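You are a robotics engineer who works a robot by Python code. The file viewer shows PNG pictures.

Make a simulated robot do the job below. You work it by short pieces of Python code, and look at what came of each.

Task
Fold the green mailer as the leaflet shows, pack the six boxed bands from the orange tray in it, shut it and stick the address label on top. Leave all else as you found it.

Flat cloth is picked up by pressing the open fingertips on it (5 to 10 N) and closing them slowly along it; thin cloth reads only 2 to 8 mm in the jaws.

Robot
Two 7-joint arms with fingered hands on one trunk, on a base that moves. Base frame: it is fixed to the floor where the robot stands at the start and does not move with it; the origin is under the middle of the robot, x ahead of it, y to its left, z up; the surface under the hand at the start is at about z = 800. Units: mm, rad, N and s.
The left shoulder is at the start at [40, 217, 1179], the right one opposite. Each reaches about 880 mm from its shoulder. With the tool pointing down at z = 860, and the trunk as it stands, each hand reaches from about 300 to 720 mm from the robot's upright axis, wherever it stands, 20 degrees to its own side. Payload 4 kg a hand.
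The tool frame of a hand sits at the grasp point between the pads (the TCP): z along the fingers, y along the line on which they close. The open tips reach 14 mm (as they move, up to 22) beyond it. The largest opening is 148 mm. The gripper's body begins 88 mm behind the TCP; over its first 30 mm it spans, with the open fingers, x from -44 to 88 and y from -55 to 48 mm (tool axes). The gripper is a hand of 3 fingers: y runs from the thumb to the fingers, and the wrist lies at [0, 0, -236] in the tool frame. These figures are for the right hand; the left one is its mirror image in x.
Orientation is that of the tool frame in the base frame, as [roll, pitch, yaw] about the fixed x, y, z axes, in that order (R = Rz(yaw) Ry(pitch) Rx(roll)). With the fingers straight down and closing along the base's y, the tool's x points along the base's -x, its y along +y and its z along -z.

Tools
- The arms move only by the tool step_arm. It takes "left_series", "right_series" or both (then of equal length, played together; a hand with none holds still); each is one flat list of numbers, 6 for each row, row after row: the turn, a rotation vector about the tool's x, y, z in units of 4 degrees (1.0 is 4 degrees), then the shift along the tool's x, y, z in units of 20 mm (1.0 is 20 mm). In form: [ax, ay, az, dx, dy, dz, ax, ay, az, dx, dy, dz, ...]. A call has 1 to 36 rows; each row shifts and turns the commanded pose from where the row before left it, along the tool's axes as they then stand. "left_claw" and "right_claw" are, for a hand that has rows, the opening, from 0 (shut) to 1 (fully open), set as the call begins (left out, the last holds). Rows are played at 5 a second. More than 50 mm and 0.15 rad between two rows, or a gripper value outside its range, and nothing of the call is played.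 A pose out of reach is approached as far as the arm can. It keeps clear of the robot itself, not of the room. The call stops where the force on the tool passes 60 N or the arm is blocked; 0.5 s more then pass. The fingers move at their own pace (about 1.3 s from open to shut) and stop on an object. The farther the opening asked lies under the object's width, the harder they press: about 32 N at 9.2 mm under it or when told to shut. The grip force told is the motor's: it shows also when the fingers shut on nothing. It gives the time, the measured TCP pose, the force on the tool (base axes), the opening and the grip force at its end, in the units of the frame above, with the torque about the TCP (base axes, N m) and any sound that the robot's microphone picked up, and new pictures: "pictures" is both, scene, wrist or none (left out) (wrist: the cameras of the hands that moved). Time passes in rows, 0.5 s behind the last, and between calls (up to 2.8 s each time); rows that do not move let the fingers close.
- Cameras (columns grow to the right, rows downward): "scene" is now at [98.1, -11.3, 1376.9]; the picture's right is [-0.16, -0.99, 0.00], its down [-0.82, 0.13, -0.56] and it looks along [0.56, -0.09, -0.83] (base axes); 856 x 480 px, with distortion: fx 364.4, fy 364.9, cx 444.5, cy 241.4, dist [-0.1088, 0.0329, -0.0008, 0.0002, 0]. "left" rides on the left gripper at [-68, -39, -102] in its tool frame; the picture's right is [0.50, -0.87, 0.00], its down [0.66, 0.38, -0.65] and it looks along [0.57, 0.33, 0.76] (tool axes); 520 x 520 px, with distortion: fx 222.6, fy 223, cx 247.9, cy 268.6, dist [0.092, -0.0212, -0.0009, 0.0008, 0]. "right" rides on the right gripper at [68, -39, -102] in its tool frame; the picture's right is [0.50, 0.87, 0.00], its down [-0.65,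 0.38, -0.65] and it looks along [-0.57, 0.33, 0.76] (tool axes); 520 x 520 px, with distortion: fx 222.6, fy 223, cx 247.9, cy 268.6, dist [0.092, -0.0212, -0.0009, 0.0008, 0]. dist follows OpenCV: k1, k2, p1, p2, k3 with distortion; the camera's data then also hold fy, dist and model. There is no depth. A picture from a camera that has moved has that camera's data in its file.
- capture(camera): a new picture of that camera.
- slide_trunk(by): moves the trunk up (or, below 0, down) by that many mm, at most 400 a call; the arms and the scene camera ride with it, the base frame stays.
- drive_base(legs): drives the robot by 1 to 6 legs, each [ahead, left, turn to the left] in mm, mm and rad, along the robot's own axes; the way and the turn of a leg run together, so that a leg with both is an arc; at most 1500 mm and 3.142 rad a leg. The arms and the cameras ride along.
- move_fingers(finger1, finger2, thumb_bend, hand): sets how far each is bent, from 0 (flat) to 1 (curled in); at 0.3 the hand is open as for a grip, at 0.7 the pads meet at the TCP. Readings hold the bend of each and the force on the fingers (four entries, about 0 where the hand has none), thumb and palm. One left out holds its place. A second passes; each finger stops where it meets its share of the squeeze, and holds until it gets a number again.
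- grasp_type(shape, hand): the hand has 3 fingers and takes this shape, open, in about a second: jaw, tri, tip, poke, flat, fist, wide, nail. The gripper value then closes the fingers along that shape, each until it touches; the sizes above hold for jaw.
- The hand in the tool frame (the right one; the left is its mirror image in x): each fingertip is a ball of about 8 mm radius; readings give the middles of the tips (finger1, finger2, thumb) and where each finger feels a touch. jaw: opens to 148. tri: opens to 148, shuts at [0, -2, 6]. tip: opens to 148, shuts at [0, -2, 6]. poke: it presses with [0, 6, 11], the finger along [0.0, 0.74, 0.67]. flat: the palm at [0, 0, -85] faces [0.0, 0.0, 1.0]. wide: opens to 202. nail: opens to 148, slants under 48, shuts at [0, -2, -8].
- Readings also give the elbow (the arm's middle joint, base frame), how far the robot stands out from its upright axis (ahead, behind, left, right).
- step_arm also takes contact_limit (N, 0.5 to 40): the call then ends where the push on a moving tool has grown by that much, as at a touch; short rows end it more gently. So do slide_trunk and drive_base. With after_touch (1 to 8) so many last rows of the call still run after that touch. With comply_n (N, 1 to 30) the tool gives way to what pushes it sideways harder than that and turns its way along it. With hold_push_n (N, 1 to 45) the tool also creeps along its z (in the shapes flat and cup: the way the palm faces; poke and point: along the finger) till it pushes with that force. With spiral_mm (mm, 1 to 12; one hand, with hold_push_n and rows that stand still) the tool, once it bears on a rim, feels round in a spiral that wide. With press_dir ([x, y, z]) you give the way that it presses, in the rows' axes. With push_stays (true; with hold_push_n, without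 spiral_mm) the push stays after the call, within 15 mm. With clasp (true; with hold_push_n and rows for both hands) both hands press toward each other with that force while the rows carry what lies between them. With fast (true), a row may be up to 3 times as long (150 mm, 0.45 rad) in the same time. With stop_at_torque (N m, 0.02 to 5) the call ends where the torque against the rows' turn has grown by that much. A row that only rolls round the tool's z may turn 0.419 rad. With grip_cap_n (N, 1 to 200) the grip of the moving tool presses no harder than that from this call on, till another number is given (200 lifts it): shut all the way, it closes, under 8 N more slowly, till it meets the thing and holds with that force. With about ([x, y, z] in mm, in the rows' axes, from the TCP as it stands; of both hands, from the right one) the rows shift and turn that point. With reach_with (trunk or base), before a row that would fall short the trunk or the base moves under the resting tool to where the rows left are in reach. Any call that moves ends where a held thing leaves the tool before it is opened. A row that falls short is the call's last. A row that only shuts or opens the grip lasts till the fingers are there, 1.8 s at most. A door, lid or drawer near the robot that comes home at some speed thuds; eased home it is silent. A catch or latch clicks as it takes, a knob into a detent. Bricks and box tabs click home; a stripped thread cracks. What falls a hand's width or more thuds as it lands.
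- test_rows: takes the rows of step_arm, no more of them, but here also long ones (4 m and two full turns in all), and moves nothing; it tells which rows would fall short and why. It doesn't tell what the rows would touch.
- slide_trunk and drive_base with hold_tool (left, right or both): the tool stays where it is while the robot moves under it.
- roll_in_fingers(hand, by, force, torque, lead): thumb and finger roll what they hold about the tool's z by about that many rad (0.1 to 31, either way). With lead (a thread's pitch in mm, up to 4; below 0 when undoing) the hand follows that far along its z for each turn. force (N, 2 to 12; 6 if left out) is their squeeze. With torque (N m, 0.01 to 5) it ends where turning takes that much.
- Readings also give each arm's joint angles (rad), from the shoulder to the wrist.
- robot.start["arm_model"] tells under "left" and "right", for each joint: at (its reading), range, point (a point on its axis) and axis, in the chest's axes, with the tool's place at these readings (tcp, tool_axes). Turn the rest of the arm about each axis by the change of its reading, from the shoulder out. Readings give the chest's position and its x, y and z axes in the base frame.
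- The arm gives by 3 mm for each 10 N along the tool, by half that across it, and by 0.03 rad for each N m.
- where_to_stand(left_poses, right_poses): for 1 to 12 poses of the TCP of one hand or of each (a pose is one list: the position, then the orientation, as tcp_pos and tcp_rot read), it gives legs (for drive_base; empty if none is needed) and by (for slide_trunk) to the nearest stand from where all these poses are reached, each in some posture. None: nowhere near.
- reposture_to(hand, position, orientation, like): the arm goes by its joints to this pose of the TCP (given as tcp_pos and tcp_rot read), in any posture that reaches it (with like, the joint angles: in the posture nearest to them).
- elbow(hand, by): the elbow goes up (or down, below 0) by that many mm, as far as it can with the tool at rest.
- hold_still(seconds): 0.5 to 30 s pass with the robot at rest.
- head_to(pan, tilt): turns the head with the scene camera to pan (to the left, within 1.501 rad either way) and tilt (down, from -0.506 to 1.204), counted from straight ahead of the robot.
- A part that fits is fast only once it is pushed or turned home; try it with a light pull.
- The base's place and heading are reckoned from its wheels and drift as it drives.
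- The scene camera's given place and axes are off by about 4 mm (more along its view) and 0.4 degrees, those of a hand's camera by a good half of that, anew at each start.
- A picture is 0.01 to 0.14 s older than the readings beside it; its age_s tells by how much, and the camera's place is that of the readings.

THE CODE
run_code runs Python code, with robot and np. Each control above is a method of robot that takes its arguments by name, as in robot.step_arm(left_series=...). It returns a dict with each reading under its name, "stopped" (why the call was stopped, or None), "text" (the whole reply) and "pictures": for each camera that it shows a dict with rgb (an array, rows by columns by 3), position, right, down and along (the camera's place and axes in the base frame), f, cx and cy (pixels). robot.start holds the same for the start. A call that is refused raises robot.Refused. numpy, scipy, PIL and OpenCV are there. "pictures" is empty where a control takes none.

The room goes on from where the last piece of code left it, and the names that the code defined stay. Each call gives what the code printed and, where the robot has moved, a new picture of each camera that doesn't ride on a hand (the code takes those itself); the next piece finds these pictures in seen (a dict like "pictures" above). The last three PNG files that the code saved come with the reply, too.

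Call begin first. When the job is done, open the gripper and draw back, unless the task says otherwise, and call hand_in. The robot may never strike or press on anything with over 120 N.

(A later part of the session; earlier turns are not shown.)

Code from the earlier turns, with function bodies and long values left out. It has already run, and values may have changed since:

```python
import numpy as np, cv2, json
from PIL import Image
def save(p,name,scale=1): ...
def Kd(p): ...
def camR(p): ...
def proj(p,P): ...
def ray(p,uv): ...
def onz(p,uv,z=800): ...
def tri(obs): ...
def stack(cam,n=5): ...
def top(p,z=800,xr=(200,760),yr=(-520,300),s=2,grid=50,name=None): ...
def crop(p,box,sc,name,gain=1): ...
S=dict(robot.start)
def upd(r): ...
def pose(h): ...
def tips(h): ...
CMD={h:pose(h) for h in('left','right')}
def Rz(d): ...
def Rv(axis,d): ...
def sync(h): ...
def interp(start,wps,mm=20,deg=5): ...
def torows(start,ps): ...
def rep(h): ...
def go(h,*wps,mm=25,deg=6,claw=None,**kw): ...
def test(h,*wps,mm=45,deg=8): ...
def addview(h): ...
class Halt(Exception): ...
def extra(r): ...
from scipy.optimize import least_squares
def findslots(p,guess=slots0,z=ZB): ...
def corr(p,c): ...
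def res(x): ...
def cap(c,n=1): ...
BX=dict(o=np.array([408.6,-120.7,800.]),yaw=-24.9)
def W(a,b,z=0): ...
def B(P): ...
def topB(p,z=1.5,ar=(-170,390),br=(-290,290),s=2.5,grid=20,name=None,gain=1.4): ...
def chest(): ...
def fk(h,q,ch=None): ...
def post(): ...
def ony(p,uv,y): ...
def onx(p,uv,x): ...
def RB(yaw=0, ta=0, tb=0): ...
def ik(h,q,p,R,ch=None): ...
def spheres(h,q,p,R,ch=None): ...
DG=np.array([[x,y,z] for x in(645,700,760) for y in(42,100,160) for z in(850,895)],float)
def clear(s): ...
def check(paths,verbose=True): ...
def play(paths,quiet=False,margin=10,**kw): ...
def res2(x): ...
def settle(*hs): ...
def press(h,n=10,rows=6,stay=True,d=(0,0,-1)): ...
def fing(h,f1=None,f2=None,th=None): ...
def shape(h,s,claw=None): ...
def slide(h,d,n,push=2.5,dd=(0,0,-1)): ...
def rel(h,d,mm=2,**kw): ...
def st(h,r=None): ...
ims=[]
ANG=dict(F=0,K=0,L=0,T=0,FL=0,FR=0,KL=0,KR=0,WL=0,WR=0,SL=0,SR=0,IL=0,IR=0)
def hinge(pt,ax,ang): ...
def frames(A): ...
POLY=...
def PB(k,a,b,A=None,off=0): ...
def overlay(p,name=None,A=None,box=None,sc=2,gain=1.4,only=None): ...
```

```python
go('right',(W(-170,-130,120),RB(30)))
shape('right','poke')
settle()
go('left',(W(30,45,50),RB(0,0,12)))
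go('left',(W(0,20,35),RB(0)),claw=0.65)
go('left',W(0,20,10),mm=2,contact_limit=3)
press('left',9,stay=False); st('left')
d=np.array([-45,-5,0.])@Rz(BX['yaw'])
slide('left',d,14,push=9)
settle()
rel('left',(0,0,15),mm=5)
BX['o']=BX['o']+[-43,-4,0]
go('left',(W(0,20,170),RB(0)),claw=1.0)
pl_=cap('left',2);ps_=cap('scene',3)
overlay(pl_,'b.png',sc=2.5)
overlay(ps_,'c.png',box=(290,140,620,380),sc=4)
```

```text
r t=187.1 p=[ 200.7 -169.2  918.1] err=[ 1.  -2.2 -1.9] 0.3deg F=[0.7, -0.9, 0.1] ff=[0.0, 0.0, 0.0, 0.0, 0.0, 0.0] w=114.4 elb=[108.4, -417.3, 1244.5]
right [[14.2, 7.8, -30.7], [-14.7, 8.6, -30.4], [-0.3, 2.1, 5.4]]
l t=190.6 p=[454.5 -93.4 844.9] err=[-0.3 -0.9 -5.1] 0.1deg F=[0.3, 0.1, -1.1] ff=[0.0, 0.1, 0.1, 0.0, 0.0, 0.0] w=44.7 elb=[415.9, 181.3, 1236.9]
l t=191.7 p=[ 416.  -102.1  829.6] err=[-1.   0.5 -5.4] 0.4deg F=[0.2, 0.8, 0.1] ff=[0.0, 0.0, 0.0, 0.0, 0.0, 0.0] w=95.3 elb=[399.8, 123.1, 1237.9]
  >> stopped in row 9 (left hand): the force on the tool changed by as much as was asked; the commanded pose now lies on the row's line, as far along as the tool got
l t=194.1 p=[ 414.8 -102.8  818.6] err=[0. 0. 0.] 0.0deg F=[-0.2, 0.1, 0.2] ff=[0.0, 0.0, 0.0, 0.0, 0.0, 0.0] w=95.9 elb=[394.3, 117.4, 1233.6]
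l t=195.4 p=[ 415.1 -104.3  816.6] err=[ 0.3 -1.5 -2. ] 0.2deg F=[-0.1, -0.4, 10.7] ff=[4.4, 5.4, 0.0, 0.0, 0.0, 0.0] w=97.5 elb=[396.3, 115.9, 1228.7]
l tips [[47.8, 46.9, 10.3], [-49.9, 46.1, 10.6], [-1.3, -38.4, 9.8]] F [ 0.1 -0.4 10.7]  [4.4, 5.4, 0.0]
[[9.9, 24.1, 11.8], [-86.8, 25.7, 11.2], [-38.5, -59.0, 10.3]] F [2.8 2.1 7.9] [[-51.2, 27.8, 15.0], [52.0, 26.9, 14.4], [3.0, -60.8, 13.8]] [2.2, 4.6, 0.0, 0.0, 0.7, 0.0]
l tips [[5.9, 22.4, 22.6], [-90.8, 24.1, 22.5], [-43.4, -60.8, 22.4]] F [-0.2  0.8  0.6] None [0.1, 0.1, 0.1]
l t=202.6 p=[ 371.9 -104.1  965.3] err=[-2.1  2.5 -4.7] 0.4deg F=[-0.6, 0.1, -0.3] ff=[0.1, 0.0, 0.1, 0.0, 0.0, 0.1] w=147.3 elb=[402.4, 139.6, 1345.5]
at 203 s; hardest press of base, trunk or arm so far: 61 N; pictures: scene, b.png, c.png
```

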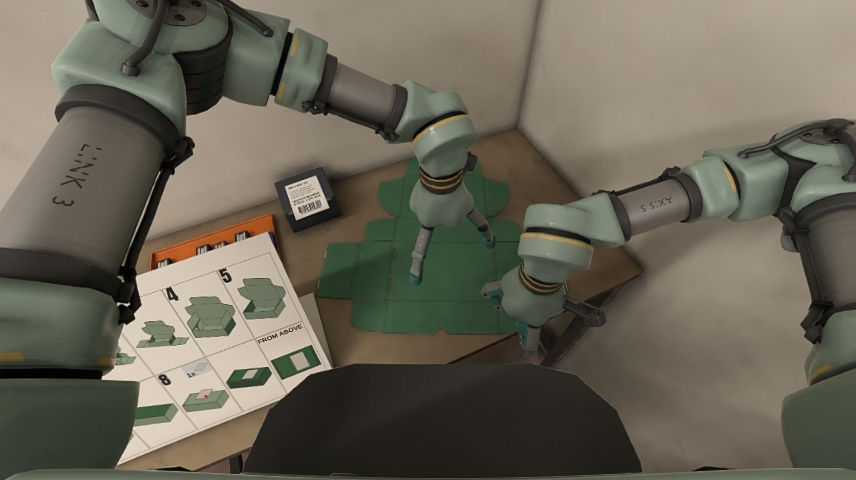

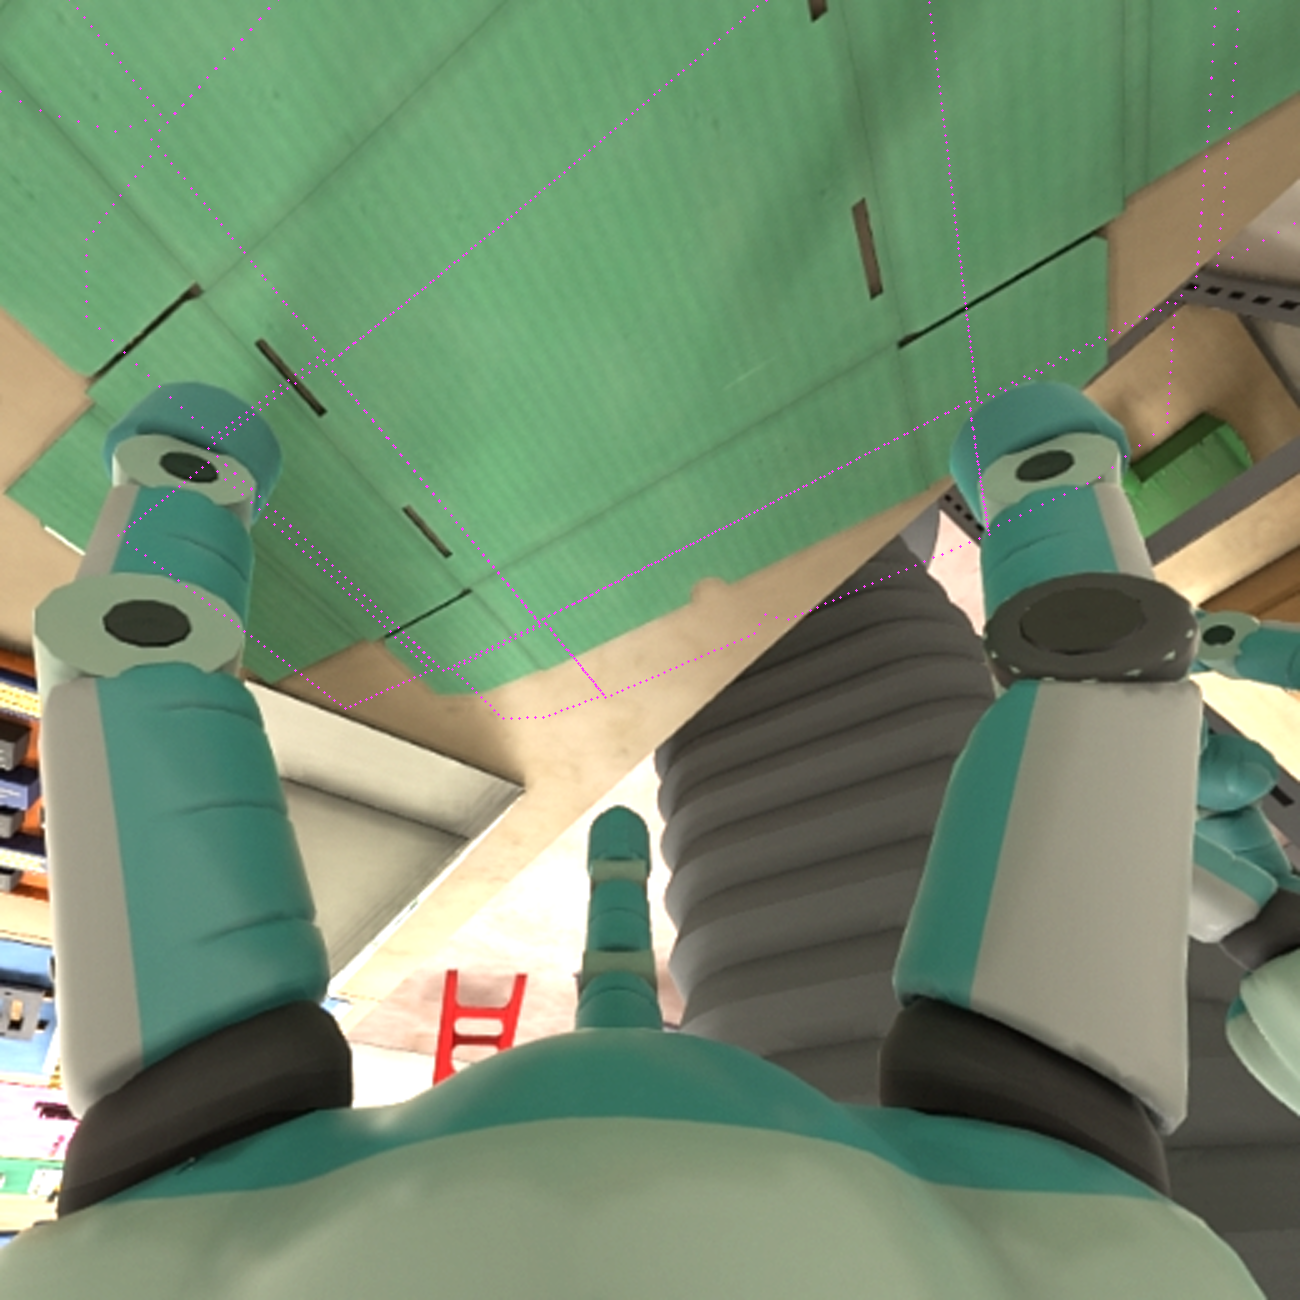

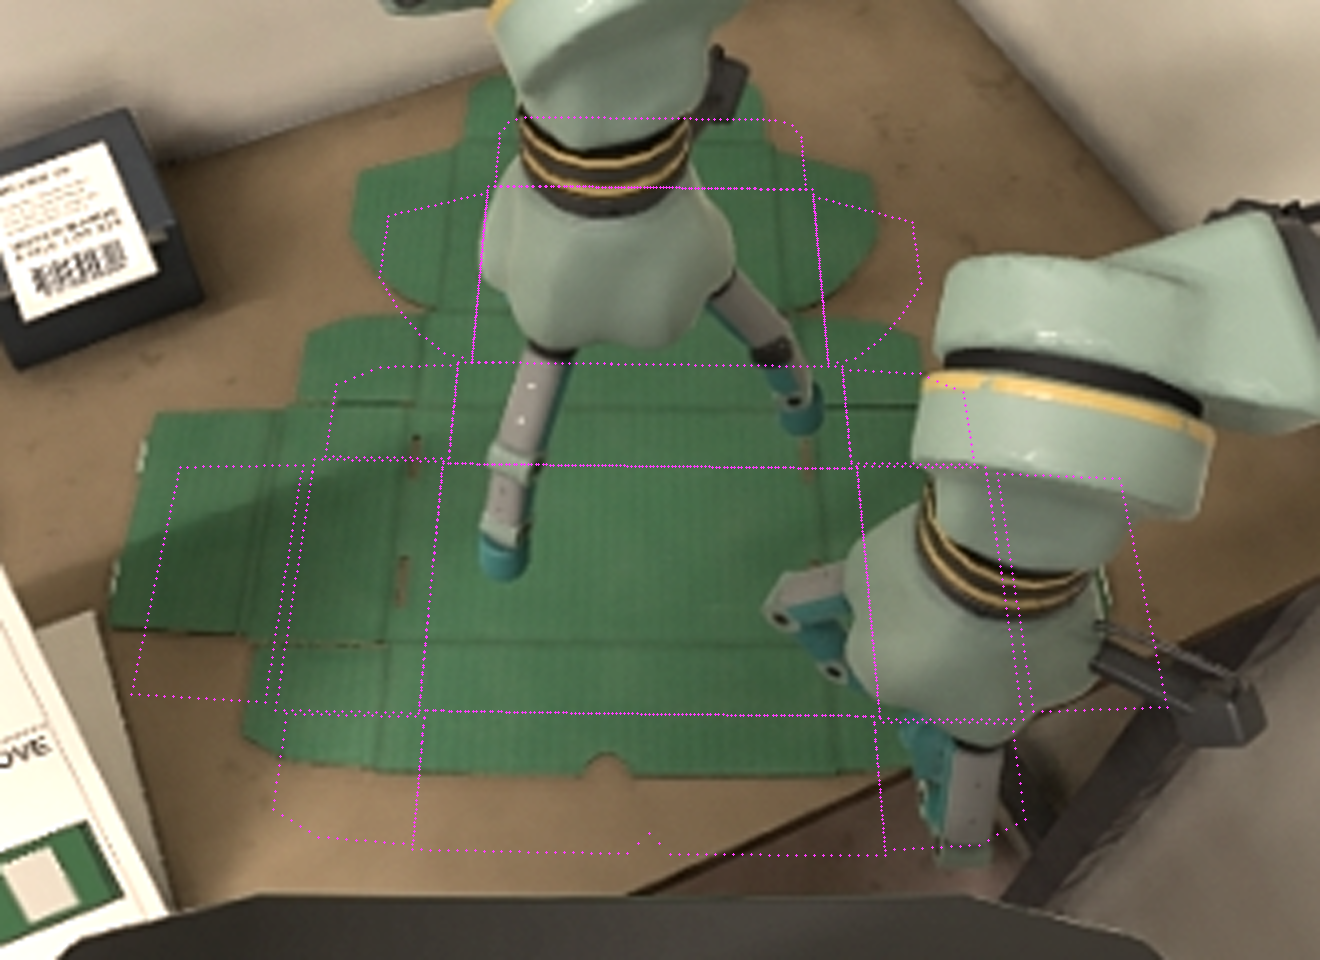

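```python
from scipy.ndimage import map_coordinates
from matplotlib.path import Path as MPath
```

```text
Traceback (most recent call last):
  File "code26", line 3, in <module>
    from matplotlib.path import Path as MPath
ModuleNotFoundError: No module named 'matplotlib'
at 203 s; hardest press of base, trunk or arm so far: 61 N; pictures: none, as the robot has not moved
```

```python
from scipy.ndimage import map_coordinates
BX['o']=np.array([410.5,-119.5,800.])
def inpoly(P,L):
    x,y=P[:,0],P[:,1]; c=np.zeros(len(P),bool); n=len(L)
    for i in range(n):
        x1,y1=L[i];x2,y2=L[(i+1)%n]
        if y1!=y2: c^=((y1>y)!=(y2>y))&(x<(x2-x1)*(y-y1)/(y2-y1)+x1)
    return c
SAMP=[]
for k,L in POLY.items():
    if k[0]=='M': continue
    for i in range(len(L)):
        a,b=np.array(L[i],float),np.array(L[(i+1)%len(L)],float); ln=np.linalg.norm(b-a)
        if ln<15: continue
        for t in np.linspace(4/ln,1-4/ln,int(ln/5)): SAMP.append((k,a+(b-a)*t,(b-a)/ln))
SK=np.array([s[0] for s in SAMP]); SP=np.array([[*s[1],1,1] for s in SAMP]); SD=np.array([[*s[2],0,0] for s in SAMP])
def mpts(A,o,yaw):
    M=frames(A); P=np.zeros((len(SP),3));D=P.copy()
    for k in set(SK): m=SK==k; P[m]=(SP[m]@M[k].T)[:,:3]; D[m]=(SD[m]@M[k].T)[:,:3]
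    R=Rz(yaw); return o+P@R.T,D@R.T,M
def cardmask(rgb):
    a=cv2.GaussianBlur(rgb.astype(np.float32),(0,0),0.8); r_,g,b=a[...,0],a[...,1],a[...,2]
    return ((g-r_)/(g+2)>0.16)&((g-b)/(g+2)>0.13)
def fit(pics,keys=(),posefit=True,wins=(10,6,4,3),apply=True,use=None):
    A=dict(ANG); x=np.r_[BX['o'][:2],BX['yaw'],[A[k] for k in keys]]; x0=x.copy()
    def un(x): return {**A,**dict(zip(keys,x[3:]))},np.r_[x[:2],BX['o'][2]],x[2]
    pre=[(cv2.GaussianBlur(np.log(p['rgb'].astype(np.float32)+12),(0,0),0.7),cardmask(p['rgb']).astype(float)) for p in pics]
    for w in wins:
        P,D,M=mpts(*un(x)); ms=[]
        for p,(im,mk) in zip(pics,pre):
            uv=proj(p,P); t=proj(p,P+D)-uv; tl=np.linalg.norm(t,axis=1)+1e-9; nr=np.c_[-t[:,1],t[:,0]]/tl[:,None]
            ok=(uv[:,0]>w)&(uv[:,1]>w)&(uv[:,0]<im.shape[1]-w)&(uv[:,1]<im.shape[0]-w)&(tl>0.15)
            if use is not None: ok&=np.isin(SK,use)
            c=(p['position']-un(x)[1])@Rz(x[2]); Pb=(P-un(x)[1])@Rz(x[2])
            for k,L in POLY.items():
                Mi=np.linalg.inv(M[k]); cl=(Mi@np.r_[c,1])[:3]; Pl=Pb@Mi[:3,:3].T+Mi[:3,3]
                s=(1-cl[2])/(Pl[:,2]-cl[2]+1e-9); Q=cl+(Pl-cl)*s[:,None]
                ok&=~((s>0)&((1-s)*np.linalg.norm(Pl-cl,axis=1)>4)&inpoly(Q,L)&(SK!=k))
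            ii=np.where(ok)[0]; ss=np.arange(-w-2,w+2.01,.5); G=uv[ii,None]+nr[ii,None]*ss[None,:,None]
            prof=np.stack([map_coordinates(im[...,j],[G[...,1],G[...,0]],order=1,mode='nearest') for j in range(3)],2); mm=map_coordinates(mk,[G[...,1],G[...,0]],order=0,mode='nearest')
            d=prof[:,6:-2]-prof[:,2:-6]; g=np.linalg.norm(d,axis=2)*0.5+2*np.abs(d[...,1]-d[...,0]); g*=np.maximum(mm[:,8:],mm[:,:-8]); sc=ss[4:-4]
            j=np.argmax(g*np.exp(-(sc/w)**2*.7),1); gv=g[np.arange(len(j)),j]; good=gv>0.16
            ms.append((p,ii[good],(uv[ii]+nr[ii]*sc[j][:,None])[good],nr[ii][good],np.minimum(1,gv[good]/.5)))
        def rs(y):
            P=mpts(*un(y))[0]; e=[((proj(p,P[i])-u)*n).sum(1)*wt for p,i,u,n,wt in ms if len(i)]
            return np.r_[np.concatenate(e),(y[:3]-x0[:3])*(0.02 if posefit else 100),(y[3:]-x0[3:])*.02]
        s=least_squares(rs,x,loss='cauchy',f_scale=max(.7,w/4),diff_step=None,max_nfev=25); x=s.x
    e=rs(x)[:-len(x)]
    print('fit',x[:3].round(1),{k:round(float(v),1) for k,v in zip(keys,x[3:])},'n',len(e),'med',np.median(np.abs(e)).round(2))
    if apply: A2,BX['o'],BX['yaw']=un(x); ANG.update(A2)
fit([pl_],apply=False); fit([ps_],apply=False); fit([pl_,ps_],keys=['F'])
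overlay(ps_,'c.png',box=(290,140,620,380),sc=4)
```

```text
fit [ 409.7 -121.   -24.6] {} n 275 med 0.49
fit [ 409.9 -121.7  -24.5] {} n 507 med 0.44
fit [ 409.5 -121.4  -24.6] {'F': -0.4} n 774 med 0.42
at 203 s; hardest press of base, trunk or arm so far: 61 N; pictures: c.png
```

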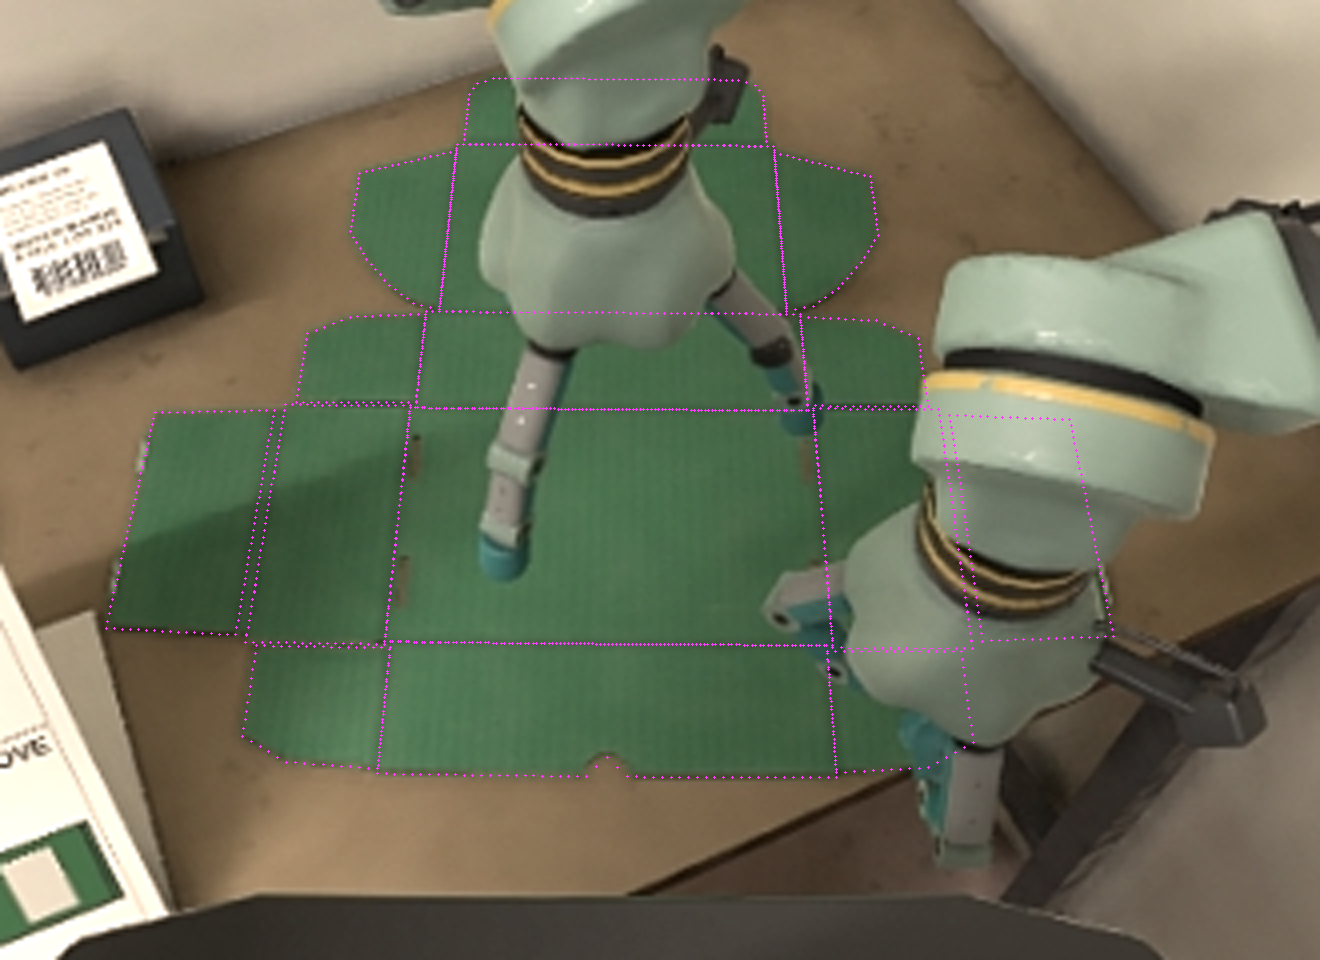

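```python
ANG['F']=0
shape('left','poke'); settle()
TIP=np.array([0,2.5,5.2])
def at(P,R,tip=None): return (np.array(P,float)-R@(TIP if tip is None else np.array(tip,float)),R)
def go2(L,R_,mm=25,deg=6,**kw): return play({'left':interp(CMD['left'],L,mm,deg),'right':interp(CMD['right'],R_,mm,deg)},**kw)
RL=RB(90);RR=RB(90)
test('left',at(W(86,193,40),RL)); test('right',at(W(84,-215,40),RR))
go2([at(W(86,193,120),RL),at(W(86,193,30),RL)],[at(W(84,-215,100),RR),at(W(84,-215,30),RR)])
settle()
for h,P in(('left',W(86,193,0)),('right',W(84,-215,0))):
    r=go(h,at(P,CMD[h][1]),mm=2,contact_limit=2); st(h,r)
save(cap('left'),'a.png',1.5);save(cap('right'),'b.png',1.5)
```

```text
left [[-14.9, 8.9, -29.8], [16.3, 7.8, -30.8], [-0.4, 4.3, 5.6]]
TEST 12 every row is in reach
left fingertips at the last pose, as now bent (base frame): [[569.0, 36.0, 878.0], [555.0, 6.0, 878.0], [570.0, 16.0, 840.0]]
TEST 8 every row is in reach
right fingertips at the last pose, as now bent (base frame): [[383.0, -363.0, 878.0], [396.0, -334.0, 878.0], [398.0, -352.0, 840.0]]
  clear: {'ldisp': (36, 19)}
l t=209.8 p=[570.3  17.9 834.5] err=[ 0.   0.5 -0.7] 0.4deg F=[0.2, 0.6, 0.0] ff=[0.1, 0.0, 0.1, 0.0, 0.0, 0.0] w=0.3 elb=[422.2, 209.7, 1225.5]
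r t=209.8 p=[ 401.4 -352.8  834.3] err=[ 2.6  0.1 -0.9] 0.2deg F=[-0.5, 1.2, 0.3] ff=[0.0, 0.1, 0.0, 0.0, 0.0, 0.1] w=0.0 elb=[151.7, -374.8, 1209.1]
  clear: {'ldisp': (12, 14)}
  >> stopped in row 13 (left hand): the force on the tool changed by as much as was asked; the commanded pose now lies on the row's line, as far along as the tool got
l t=213.5 p=[569.8  15.4 814.4] err=[0. 0. 0.] 0.0deg F=[-0.3, 1.1, -0.7] ff=[0.0, 0.0, 0.0, 0.0, 0.2, 0.0] w=0.3 elb=[421.6, 203.3, 1207.4]
l tips [[79.9, 207.9, 46.2], [80.5, 174.6, 46.8], [88.6, 191.9, 8.0]] F [-0.7  0.9 -0.7] None [0.0, 0.0, 0.2]
  >> stopped in row 13 (right hand): the force on the tool changed by as much as was asked; the commanded pose now lies on the row's line, as far along as the tool got
r t=216.6 p=[ 400.2 -353.1  815.1] err=[0. 0. 0.] 0.0deg F=[0.5, 1.3, 0.0] ff=[0.0, 0.1, 0.1, 0.0, 0.4, 0.1] w=0.0 elb=[153.3, -366.0, 1193.6]
r tips [[79.4, -229.9, 46.7], [77.5, -198.7, 46.8], [87.6, -215.4, 10.3]] F [-0.1  1.4  0. ] [None, None, [-0.7, 2.1, 15.2]] [0.0, 0.1, 0.4]
at 217 s; hardest press of base, trunk or arm so far: 61 N; pictures: scene, a.png, b.png
```

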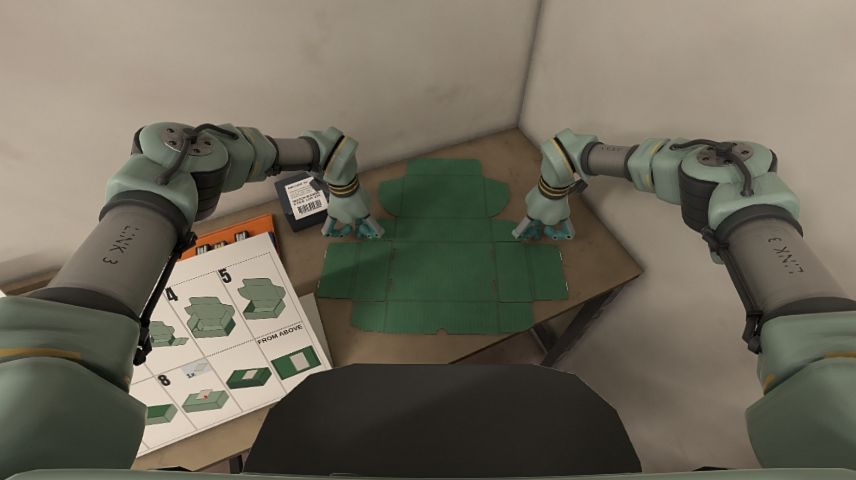

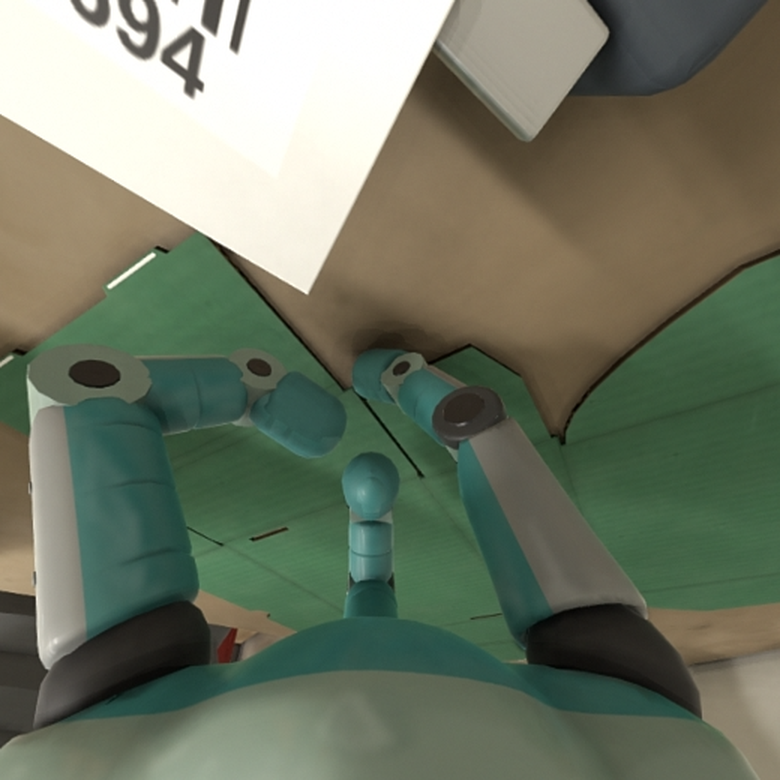

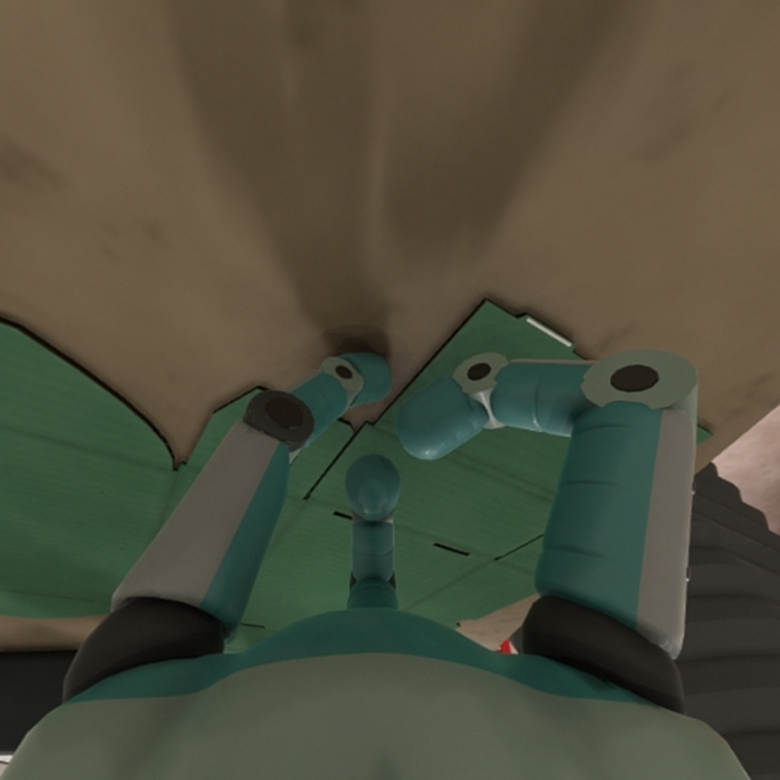

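```python
DG=np.vstack([DG,[[x,y,z] for x,z in((590,875),(620,885)) for y in (65,100,135)]])
def slide2(dl,dr,n,push=2.5):
    kw={}
    for h,d in(('left',dl),('right',dr)):
        v=CMD[h][1].T@np.array(d,float)/20/n; kw[h+'_series']=[0,0,0,*map(float,v)]*n
    r=upd(robot.step_arm(**kw,hold_push_n=push,press_dir=[0,0,1])); extra(r)
    for h in('left','right'): sync(h); st(h,r)
    if r['stopped']: raise Halt(r['stopped'])
o0=BX['o'].copy()
slide2([-25,-4,0],[-25,-4,0],8)
BX['o']=o0+[-12,0,0]
ps_=cap('scene',2); fit([ps_],wins=(12,8,5,3))
overlay(ps_,'c.png',box=(290,140,620,380),sc=4)
```

```text
l tips [[57.2, 194.8, 47.0], [57.9, 161.5, 47.6], [66.0, 178.8, 8.8]] F [ 1.4 -0.5  1.2] [None, None, [0.0, 1.5, 14.6]] [0.0, 0.0, 2.0]
r tips [[58.3, -244.8, 47.3], [56.4, -213.6, 47.5], [66.6, -230.1, 11.0]] F [0.8 0.4 1.8] [None, None, [-0.1, 0.5, 15.2]] [0.0, 0.0, 2.7]
fit [ 397.4 -126.   -23.7] {} n 546 med 0.43
at 219 s; hardest press of base, trunk or arm so far: 61 N; pictures: scene, c.png
```

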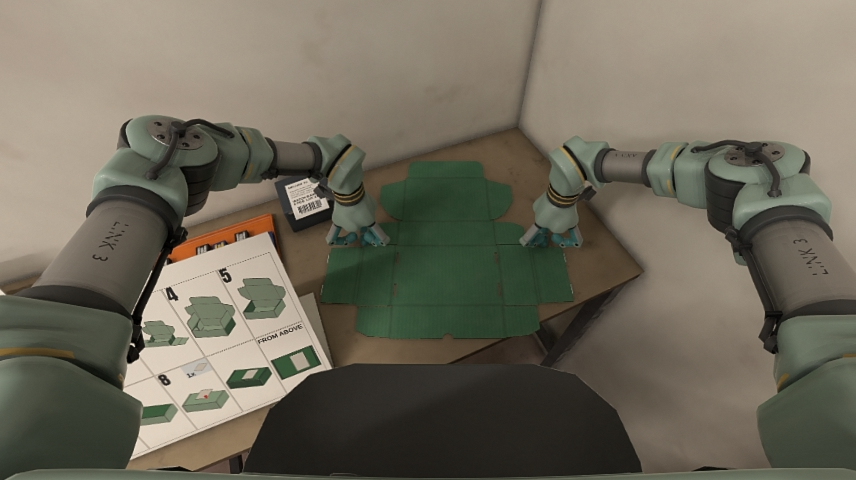

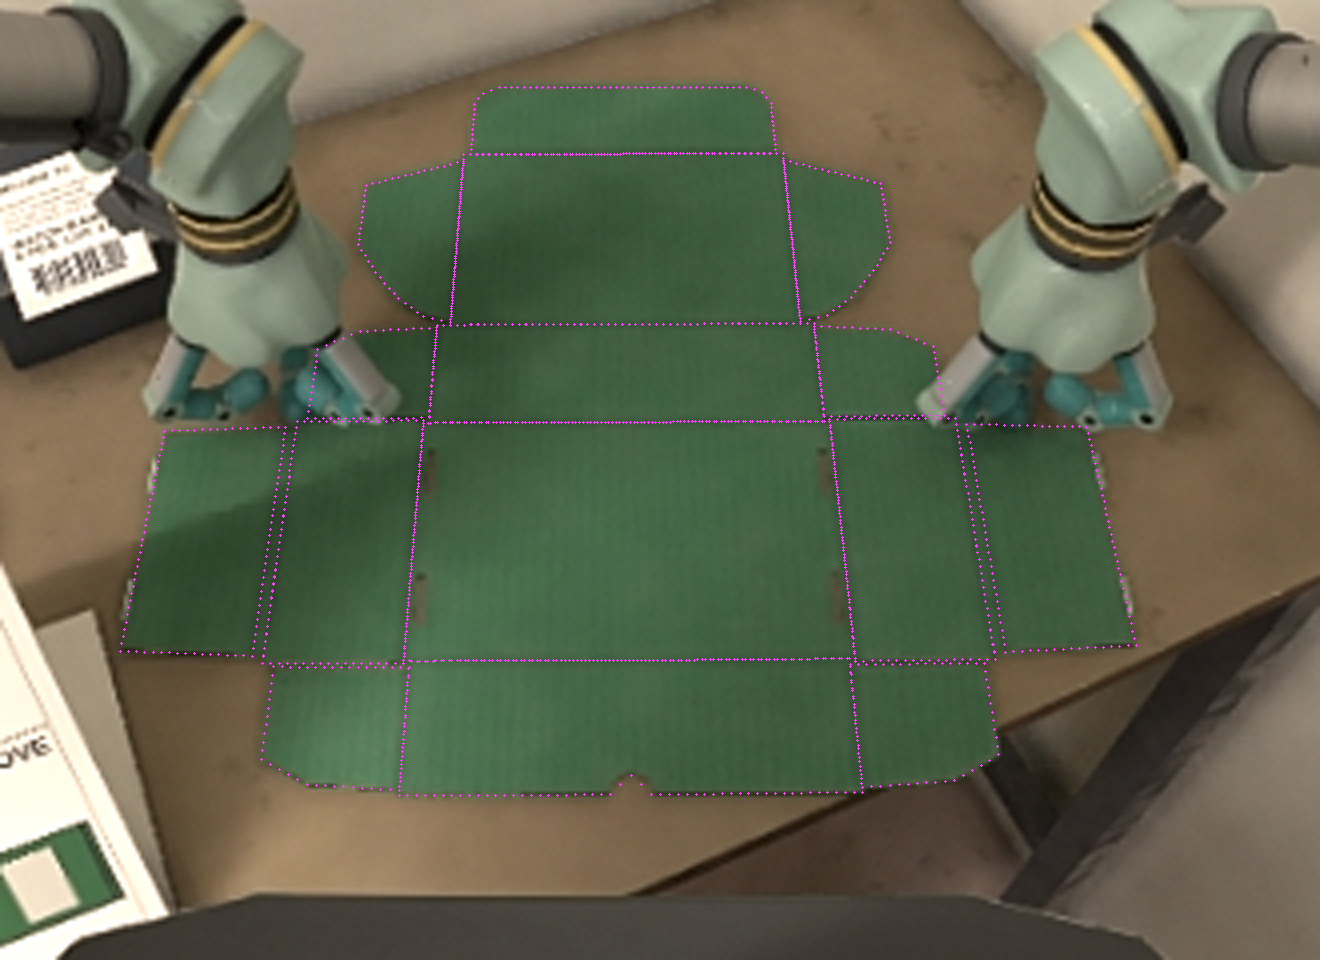

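```python
o0=BX['o'].copy()
slide2([-42,-10,0],[-44,-10,0],13)
BX['o']=o0+[-42,-8,0]
go2([(CMD['left'][0]+[0,0,50],None)],[(CMD['right'][0]+[0,0,50],None)],mm=10)
settle()
ps_=cap('scene',2); fit([ps_],wins=(12,8,5,3))
overlay(ps_,'c.png',box=(290,140,620,380),sc=4)
print(onz(ps_,[(290+640/4,140+888/4),(290+1300/4,140+584/4)],800))
```

```text
l tips [[34.6, 178.3, 47.7], [34.8, 145.0, 48.3], [43.2, 162.1, 9.5]] F [-0.2  0.1  1.7] [None, None, [-1.1, 2.0, 13.7]] [0.1, 0.0, 1.7]
r tips [[27.1, -263.1, 46.1], [25.7, -231.9, 46.3], [35.6, -248.6, 9.8]] F [0.8 0.7 2.1] [None, None, [0.2, 2.1, 15.3]] [0.1, 0.1, 1.9]
l t=223.4 p=[502.5   2.7 865.4] err=[ 0.5 -1.5 -0.5] 0.1deg F=[0.3, 0.2, 0.2] ff=[0.1, 0.0, 0.0, 0.1, 0.0, 0.0] w=0.3 elb=[428.8, 226.9, 1268.4]
r t=223.4 p=[ 330.1 -367.6  864.3] err=[-0.4 -0.3 -0.3] 0.1deg F=[-0.1, 0.4, 0.4] ff=[0.0, 0.1, 0.0, 0.0, 0.0, 0.1] w=0.0 elb=[94.0, -430.0, 1245.0]
fit [ 354.1 -135.1  -24.1] {} n 545 med 0.35
[[ 219.34791024  -52.99938798  800.        ]
 [ 218.54048643 -444.25601793  800.        ]]
at 224 s; hardest press of base, trunk or arm so far: 61 N; pictures: scene, c.png
```

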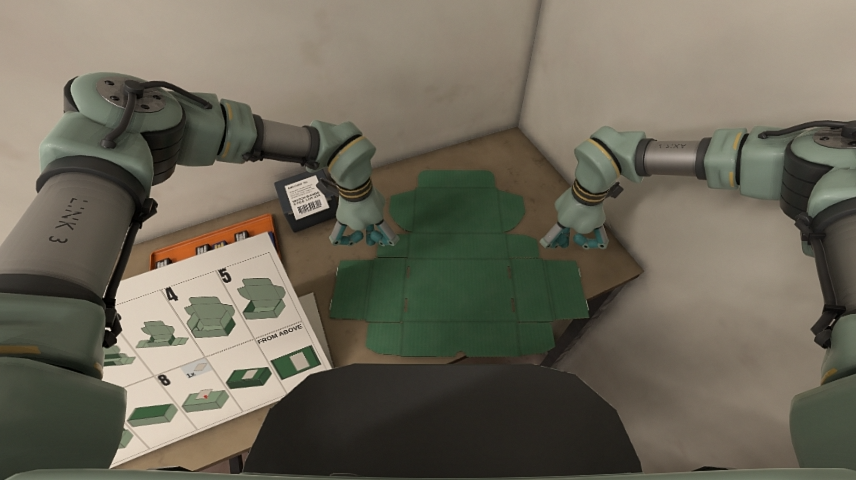

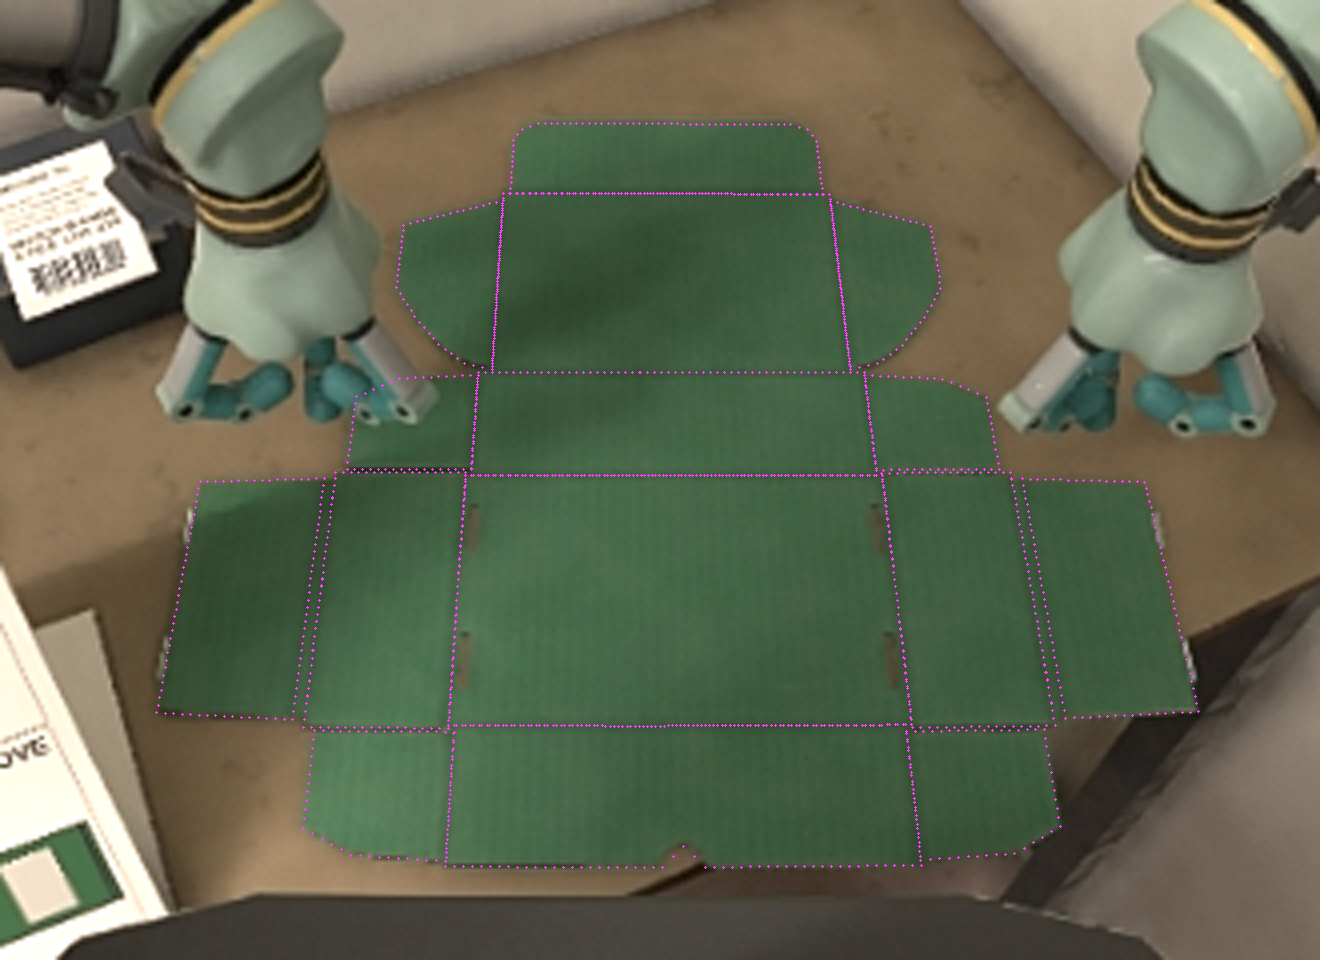

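```python
def tipB(h,i=2): return B(tips(h)[i]).round(1)
go('left',(W(60,100,90),RB(45,0,6)),deg=8)
shape('left','jaw',0.3)
go('left',(W(32,45,60),RB(0,0,12)),(W(32,45,30),None),deg=8)
go('left',W(32,45,10),mm=2,contact_limit=3)
press('left',10); st('left')
RF=RB(270,-15,0)
wp=[at(W(0,-170,110),RB(150)),at(W(-100,-120,100),RB(220,-8)),at(W(-168,-90,40),RF)]
test('right',*wp,at(W(-168,-90,-14),RF),at(W(-132,-90,-14),RF))
print(check({'right':interp(CMD['right'],wp+[at(W(-168,-90,-14),RF)])}))
```

```text
l t=226.2 p=[450.3 -69.2 891. ] err=[ 0.6 -0.9  1. ] 0.1deg F=[0.5, -1.1, 0.2] ff=[0.1, 0.0, 0.0, 0.0, 0.1, 0.0] w=0.3 elb=[425.0, 191.3, 1278.5]
left [[-25.6, 14.8, 6.0], [26.1, 14.6, 5.6], [-0.4, -29.9, 6.1]]
l t=232.2 p=[ 401.7 -105.6  828. ] err=[ 0.   1.5 -2. ] 0.1deg F=[-0.2, 0.5, -0.7] ff=[0.0, 0.1, 0.0, 0.1, 0.0, 0.0] w=44.1 elb=[415.3, 169.1, 1226.6]
  >> stopped in row 6 (left hand): the force on the tool changed by as much as was asked; the commanded pose now lies on the row's line, as far along as the tool got
l t=233.9 p=[ 402.4 -106.   821. ] err=[0. 0. 0.] 0.0deg F=[0.0, -0.7, 0.6] ff=[0.2, 0.3, 0.0, 0.1, 0.0, 0.0] w=44.6 elb=[412.2, 170.4, 1221.0]
l t=235.7 p=[ 402.5 -105.6  820.7] err=[ 0.1  0.4 -0.3] 0.5deg F=[-1.4, 3.1, 12.0] ff=[2.3, 9.4, 0.1, 0.0, 0.0, 0.0] w=44.1 elb=[413.8, 164.3, 1220.3]
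l tips [[57.7, 60.0, 11.9], [6.0, 59.8, 12.2], [32.6, 16.2, 20.8]] F [-2.5  2.3 12. ]  [2.3, 9.4, 0.0]
TEST 27 right hand would fall short: row 23, 24, 26 (row 23: joint 3, 5 at its end (1 is at the shoulder); short by 16.0 mm and 0.122 rad; another posture of the arm reaches the last pose; with reach_with the robot looks for a place from which the rows are in reach)
right fingertips at the last pose, as now bent (base frame): [[202.0, -146.0, 823.0], [189.0, -176.0, 823.0], [196.0, -162.0, 784.0]]
  clear: {'rik': (-194, 41)}
({'rrwall': (47, 6), 'rbwall': (381, 0), 'rleaf': (238, 41), 'rdisp': (384, 24), 'rtable': (129, 0), 'rrack': (140, 0), 'rik': (-194, 41), 'arms': (79, 24)}, {'left': array([ 1.456,  0.201, -2.169,  1.412, -1.735,  0.864, -0.599]), 'right': array([ 1.42819321,  0.24826295, -2.45729132,  2.18077551, -2.80431872,
        1.30552117, -1.20020761])})
at 236 s; hardest press of base, trunk or arm so far: 61 N; pictures: scene
```

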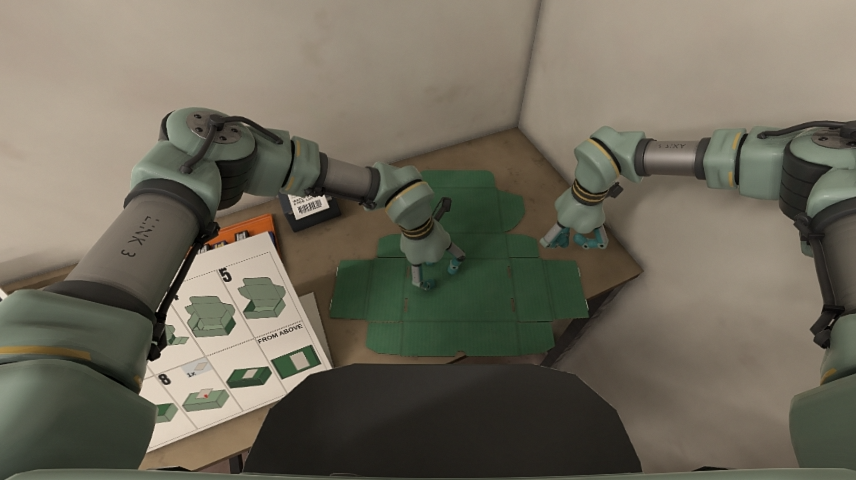

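```python
def arcF(th,rho=56,off=9.5,b=-90):
    t=np.radians(th); return W(-74.5-rho*np.cos(t)-off*np.sin(t),b,1+rho*np.sin(t)-off*np.cos(t))
for ta,tb in[(-8,-8),(-4,-5),(0,0)]:
    RF=RB(270,ta,tb)
    wp=[at(W(0,-170,110),RB(150)),at(W(-100,-120,100),RB(220)),at(W(-168,-90,40),RF),at(W(-168,-90,-14),RF)]+[at(arcF(t),RF) for t in(0,45,90,130)]
    test('right',*wp); print(check({'right':interp(CMD['right'],wp)})[1]['right'].round(2))
```

```text
TEST 30 right hand would fall short: row 24, 25, 26 (row 24: joint 5 at its end (1 is at the shoulder); short by 4.0 mm and 0.035 rad; another posture of the arm reaches the last pose; with reach_with the robot looks for a place from which the rows are in reach)
right fingertips at the last pose, as now bent (base frame): [[282.0, -188.0, 889.0], [270.0, -218.0, 885.0], [275.0, -197.0, 848.0]]
  clear: {'rik': (-111, 40)}
[ 1.49  0.57 -2.16  2.01 -2.4   1.07 -1.76]
TEST 30 every row is in reach
right fingertips at the last pose, as now bent (base frame): [[285.0, -187.0, 888.0], [273.0, -217.0, 885.0], [274.0, -196.0, 848.0]]
  clear: {'rik': (17, 40)}
[ 1.58  0.48 -2.26  1.95 -2.22  1.   -1.78]
TEST 30 every row is in reach
right fingertips at the last pose, as now bent (base frame): [[289.0, -186.0, 886.0], [277.0, -215.0, 886.0], [274.0, -197.0, 848.0]]
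[ 1.67  0.33 -2.4   1.88 -1.99  0.92 -1.81]
at 236 s; hardest press of base, trunk or arm so far: 61 N; pictures: scene
```

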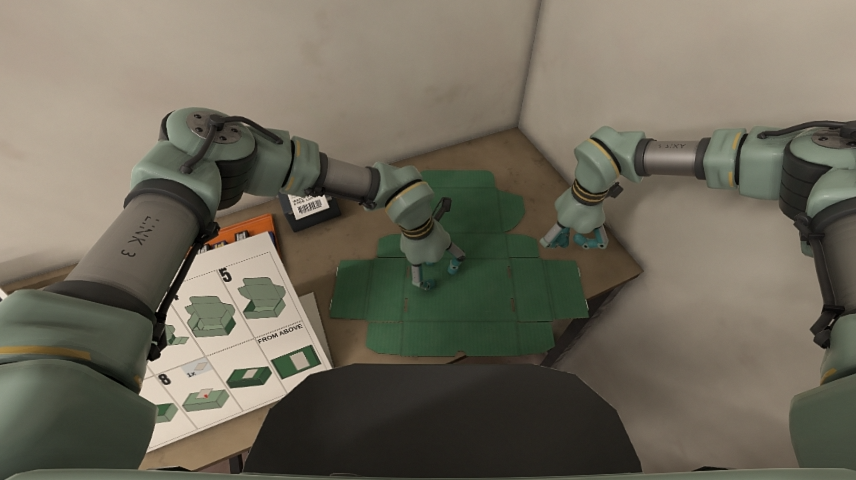

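```python
RF=RB(270,-2,-5)
go('right',at(W(0,-170,110),RB(150)),at(W(-100,-120,100),RB(220)),at(W(-168,-90,40),RF),deg=8)
settle('right')
go('right',at(W(-166,-90,-15),RF),mm=10)
for P in [W(-150,-90,-14),W(-138,-90,-9)]+[arcF(t,60) for t in (12,24,36,48,60)]:
    r=go('right',at(P,RF),mm=5,quiet=True); st('right',r)
ANG['F']=60
pr_=cap('right');pl_=cap('left');ps_=cap('scene',2)
fit([pr_,pl_,ps_],keys=['F'],wins=(14,8,5,3))
overlay(pr_,'a.png',sc=2); overlay(pl_,'b.png',sc=2)
```

```text
r t=241.1 p=[ 161.1 -148.4  845.9] err=[-0.3 -0.4  0.8] 0.1deg F=[-0.1, 0.1, -0.4] ff=[0.0, 0.1, 0.0, 0.0, 0.0, 0.1] w=0.0 elb=[120.5, -401.3, 1220.0]
r t=244.3 p=[ 165.4 -147.4  789.6] err=[ 2.2  1.4 -0.5] 0.1deg F=[-0.1, -0.5, -0.8] ff=[0.0, 0.0, 0.0, 0.0, 0.0, 0.0] w=0.0 elb=[117.5, -396.8, 1173.2]
r tips [[-145.7, -76.2, 23.5], [-143.7, -107.3, 21.0], [-152.7, -87.7, -14.2]] F [-0.7 -0.2  0.3] None [0.1, 0.1, 0.1]
r tips [[-133.5, -76.3, 27.6], [-131.5, -107.4, 25.1], [-141.8, -88.6, -12.3]] F [-1.6 -0.3 -1.3] [None, None, [0.2, -4.9, -5.7]] [0.0, 0.0, 1.3]
r tips [[-129.6, -76.6, 39.8], [-127.6, -107.8, 37.4], [-137.8, -89.0, -0.1]] F [-1.9 -1.4 -2. ] [None, None, [0.0, -5.3, -6.1]] [0.0, 0.0, 3.0]
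r tips [[-129.0, -78.2, 51.7], [-127.0, -109.3, 49.2], [-136.1, -90.4, 14.1]] F [-0.9 -0.7 -4.1] [None, None, [-0.7, -4.6, -5.8]] [0.1, 0.1, 3.7]
r tips [[-122.3, -77.1, 63.2], [-120.3, -108.2, 60.8], [-129.3, -89.7, 24.9]] F [-2.5 -2.1 -3.8] [None, None, [0.5, -3.9, -5.2]] [0.0, 0.0, 4.4]
r tips [[-118.4, -77.3, 74.0], [-116.4, -108.4, 71.5], [-125.4, -89.8, 35.7]] F [-3.  -2.8 -2.8] [None, None, [0.8, -5.6, -6.4]] [0.0, 0.0, 4.8]
r tips [[-108.3, -77.3, 81.4], [-106.4, -108.5, 79.0], [-115.4, -90.0, 43.1]] F [-4.1 -2.7 -2. ] [None, None, [1.2, -0.7, -2.8]] [0.0, 0.0, 4.6]
fit [ 358.6 -140.3  -21.4] {'F': 43.3} n 783 med 0.75
at 253 s; hardest press of base, trunk or arm so far: 61 N; pictures: scene, a.png, b.png
```

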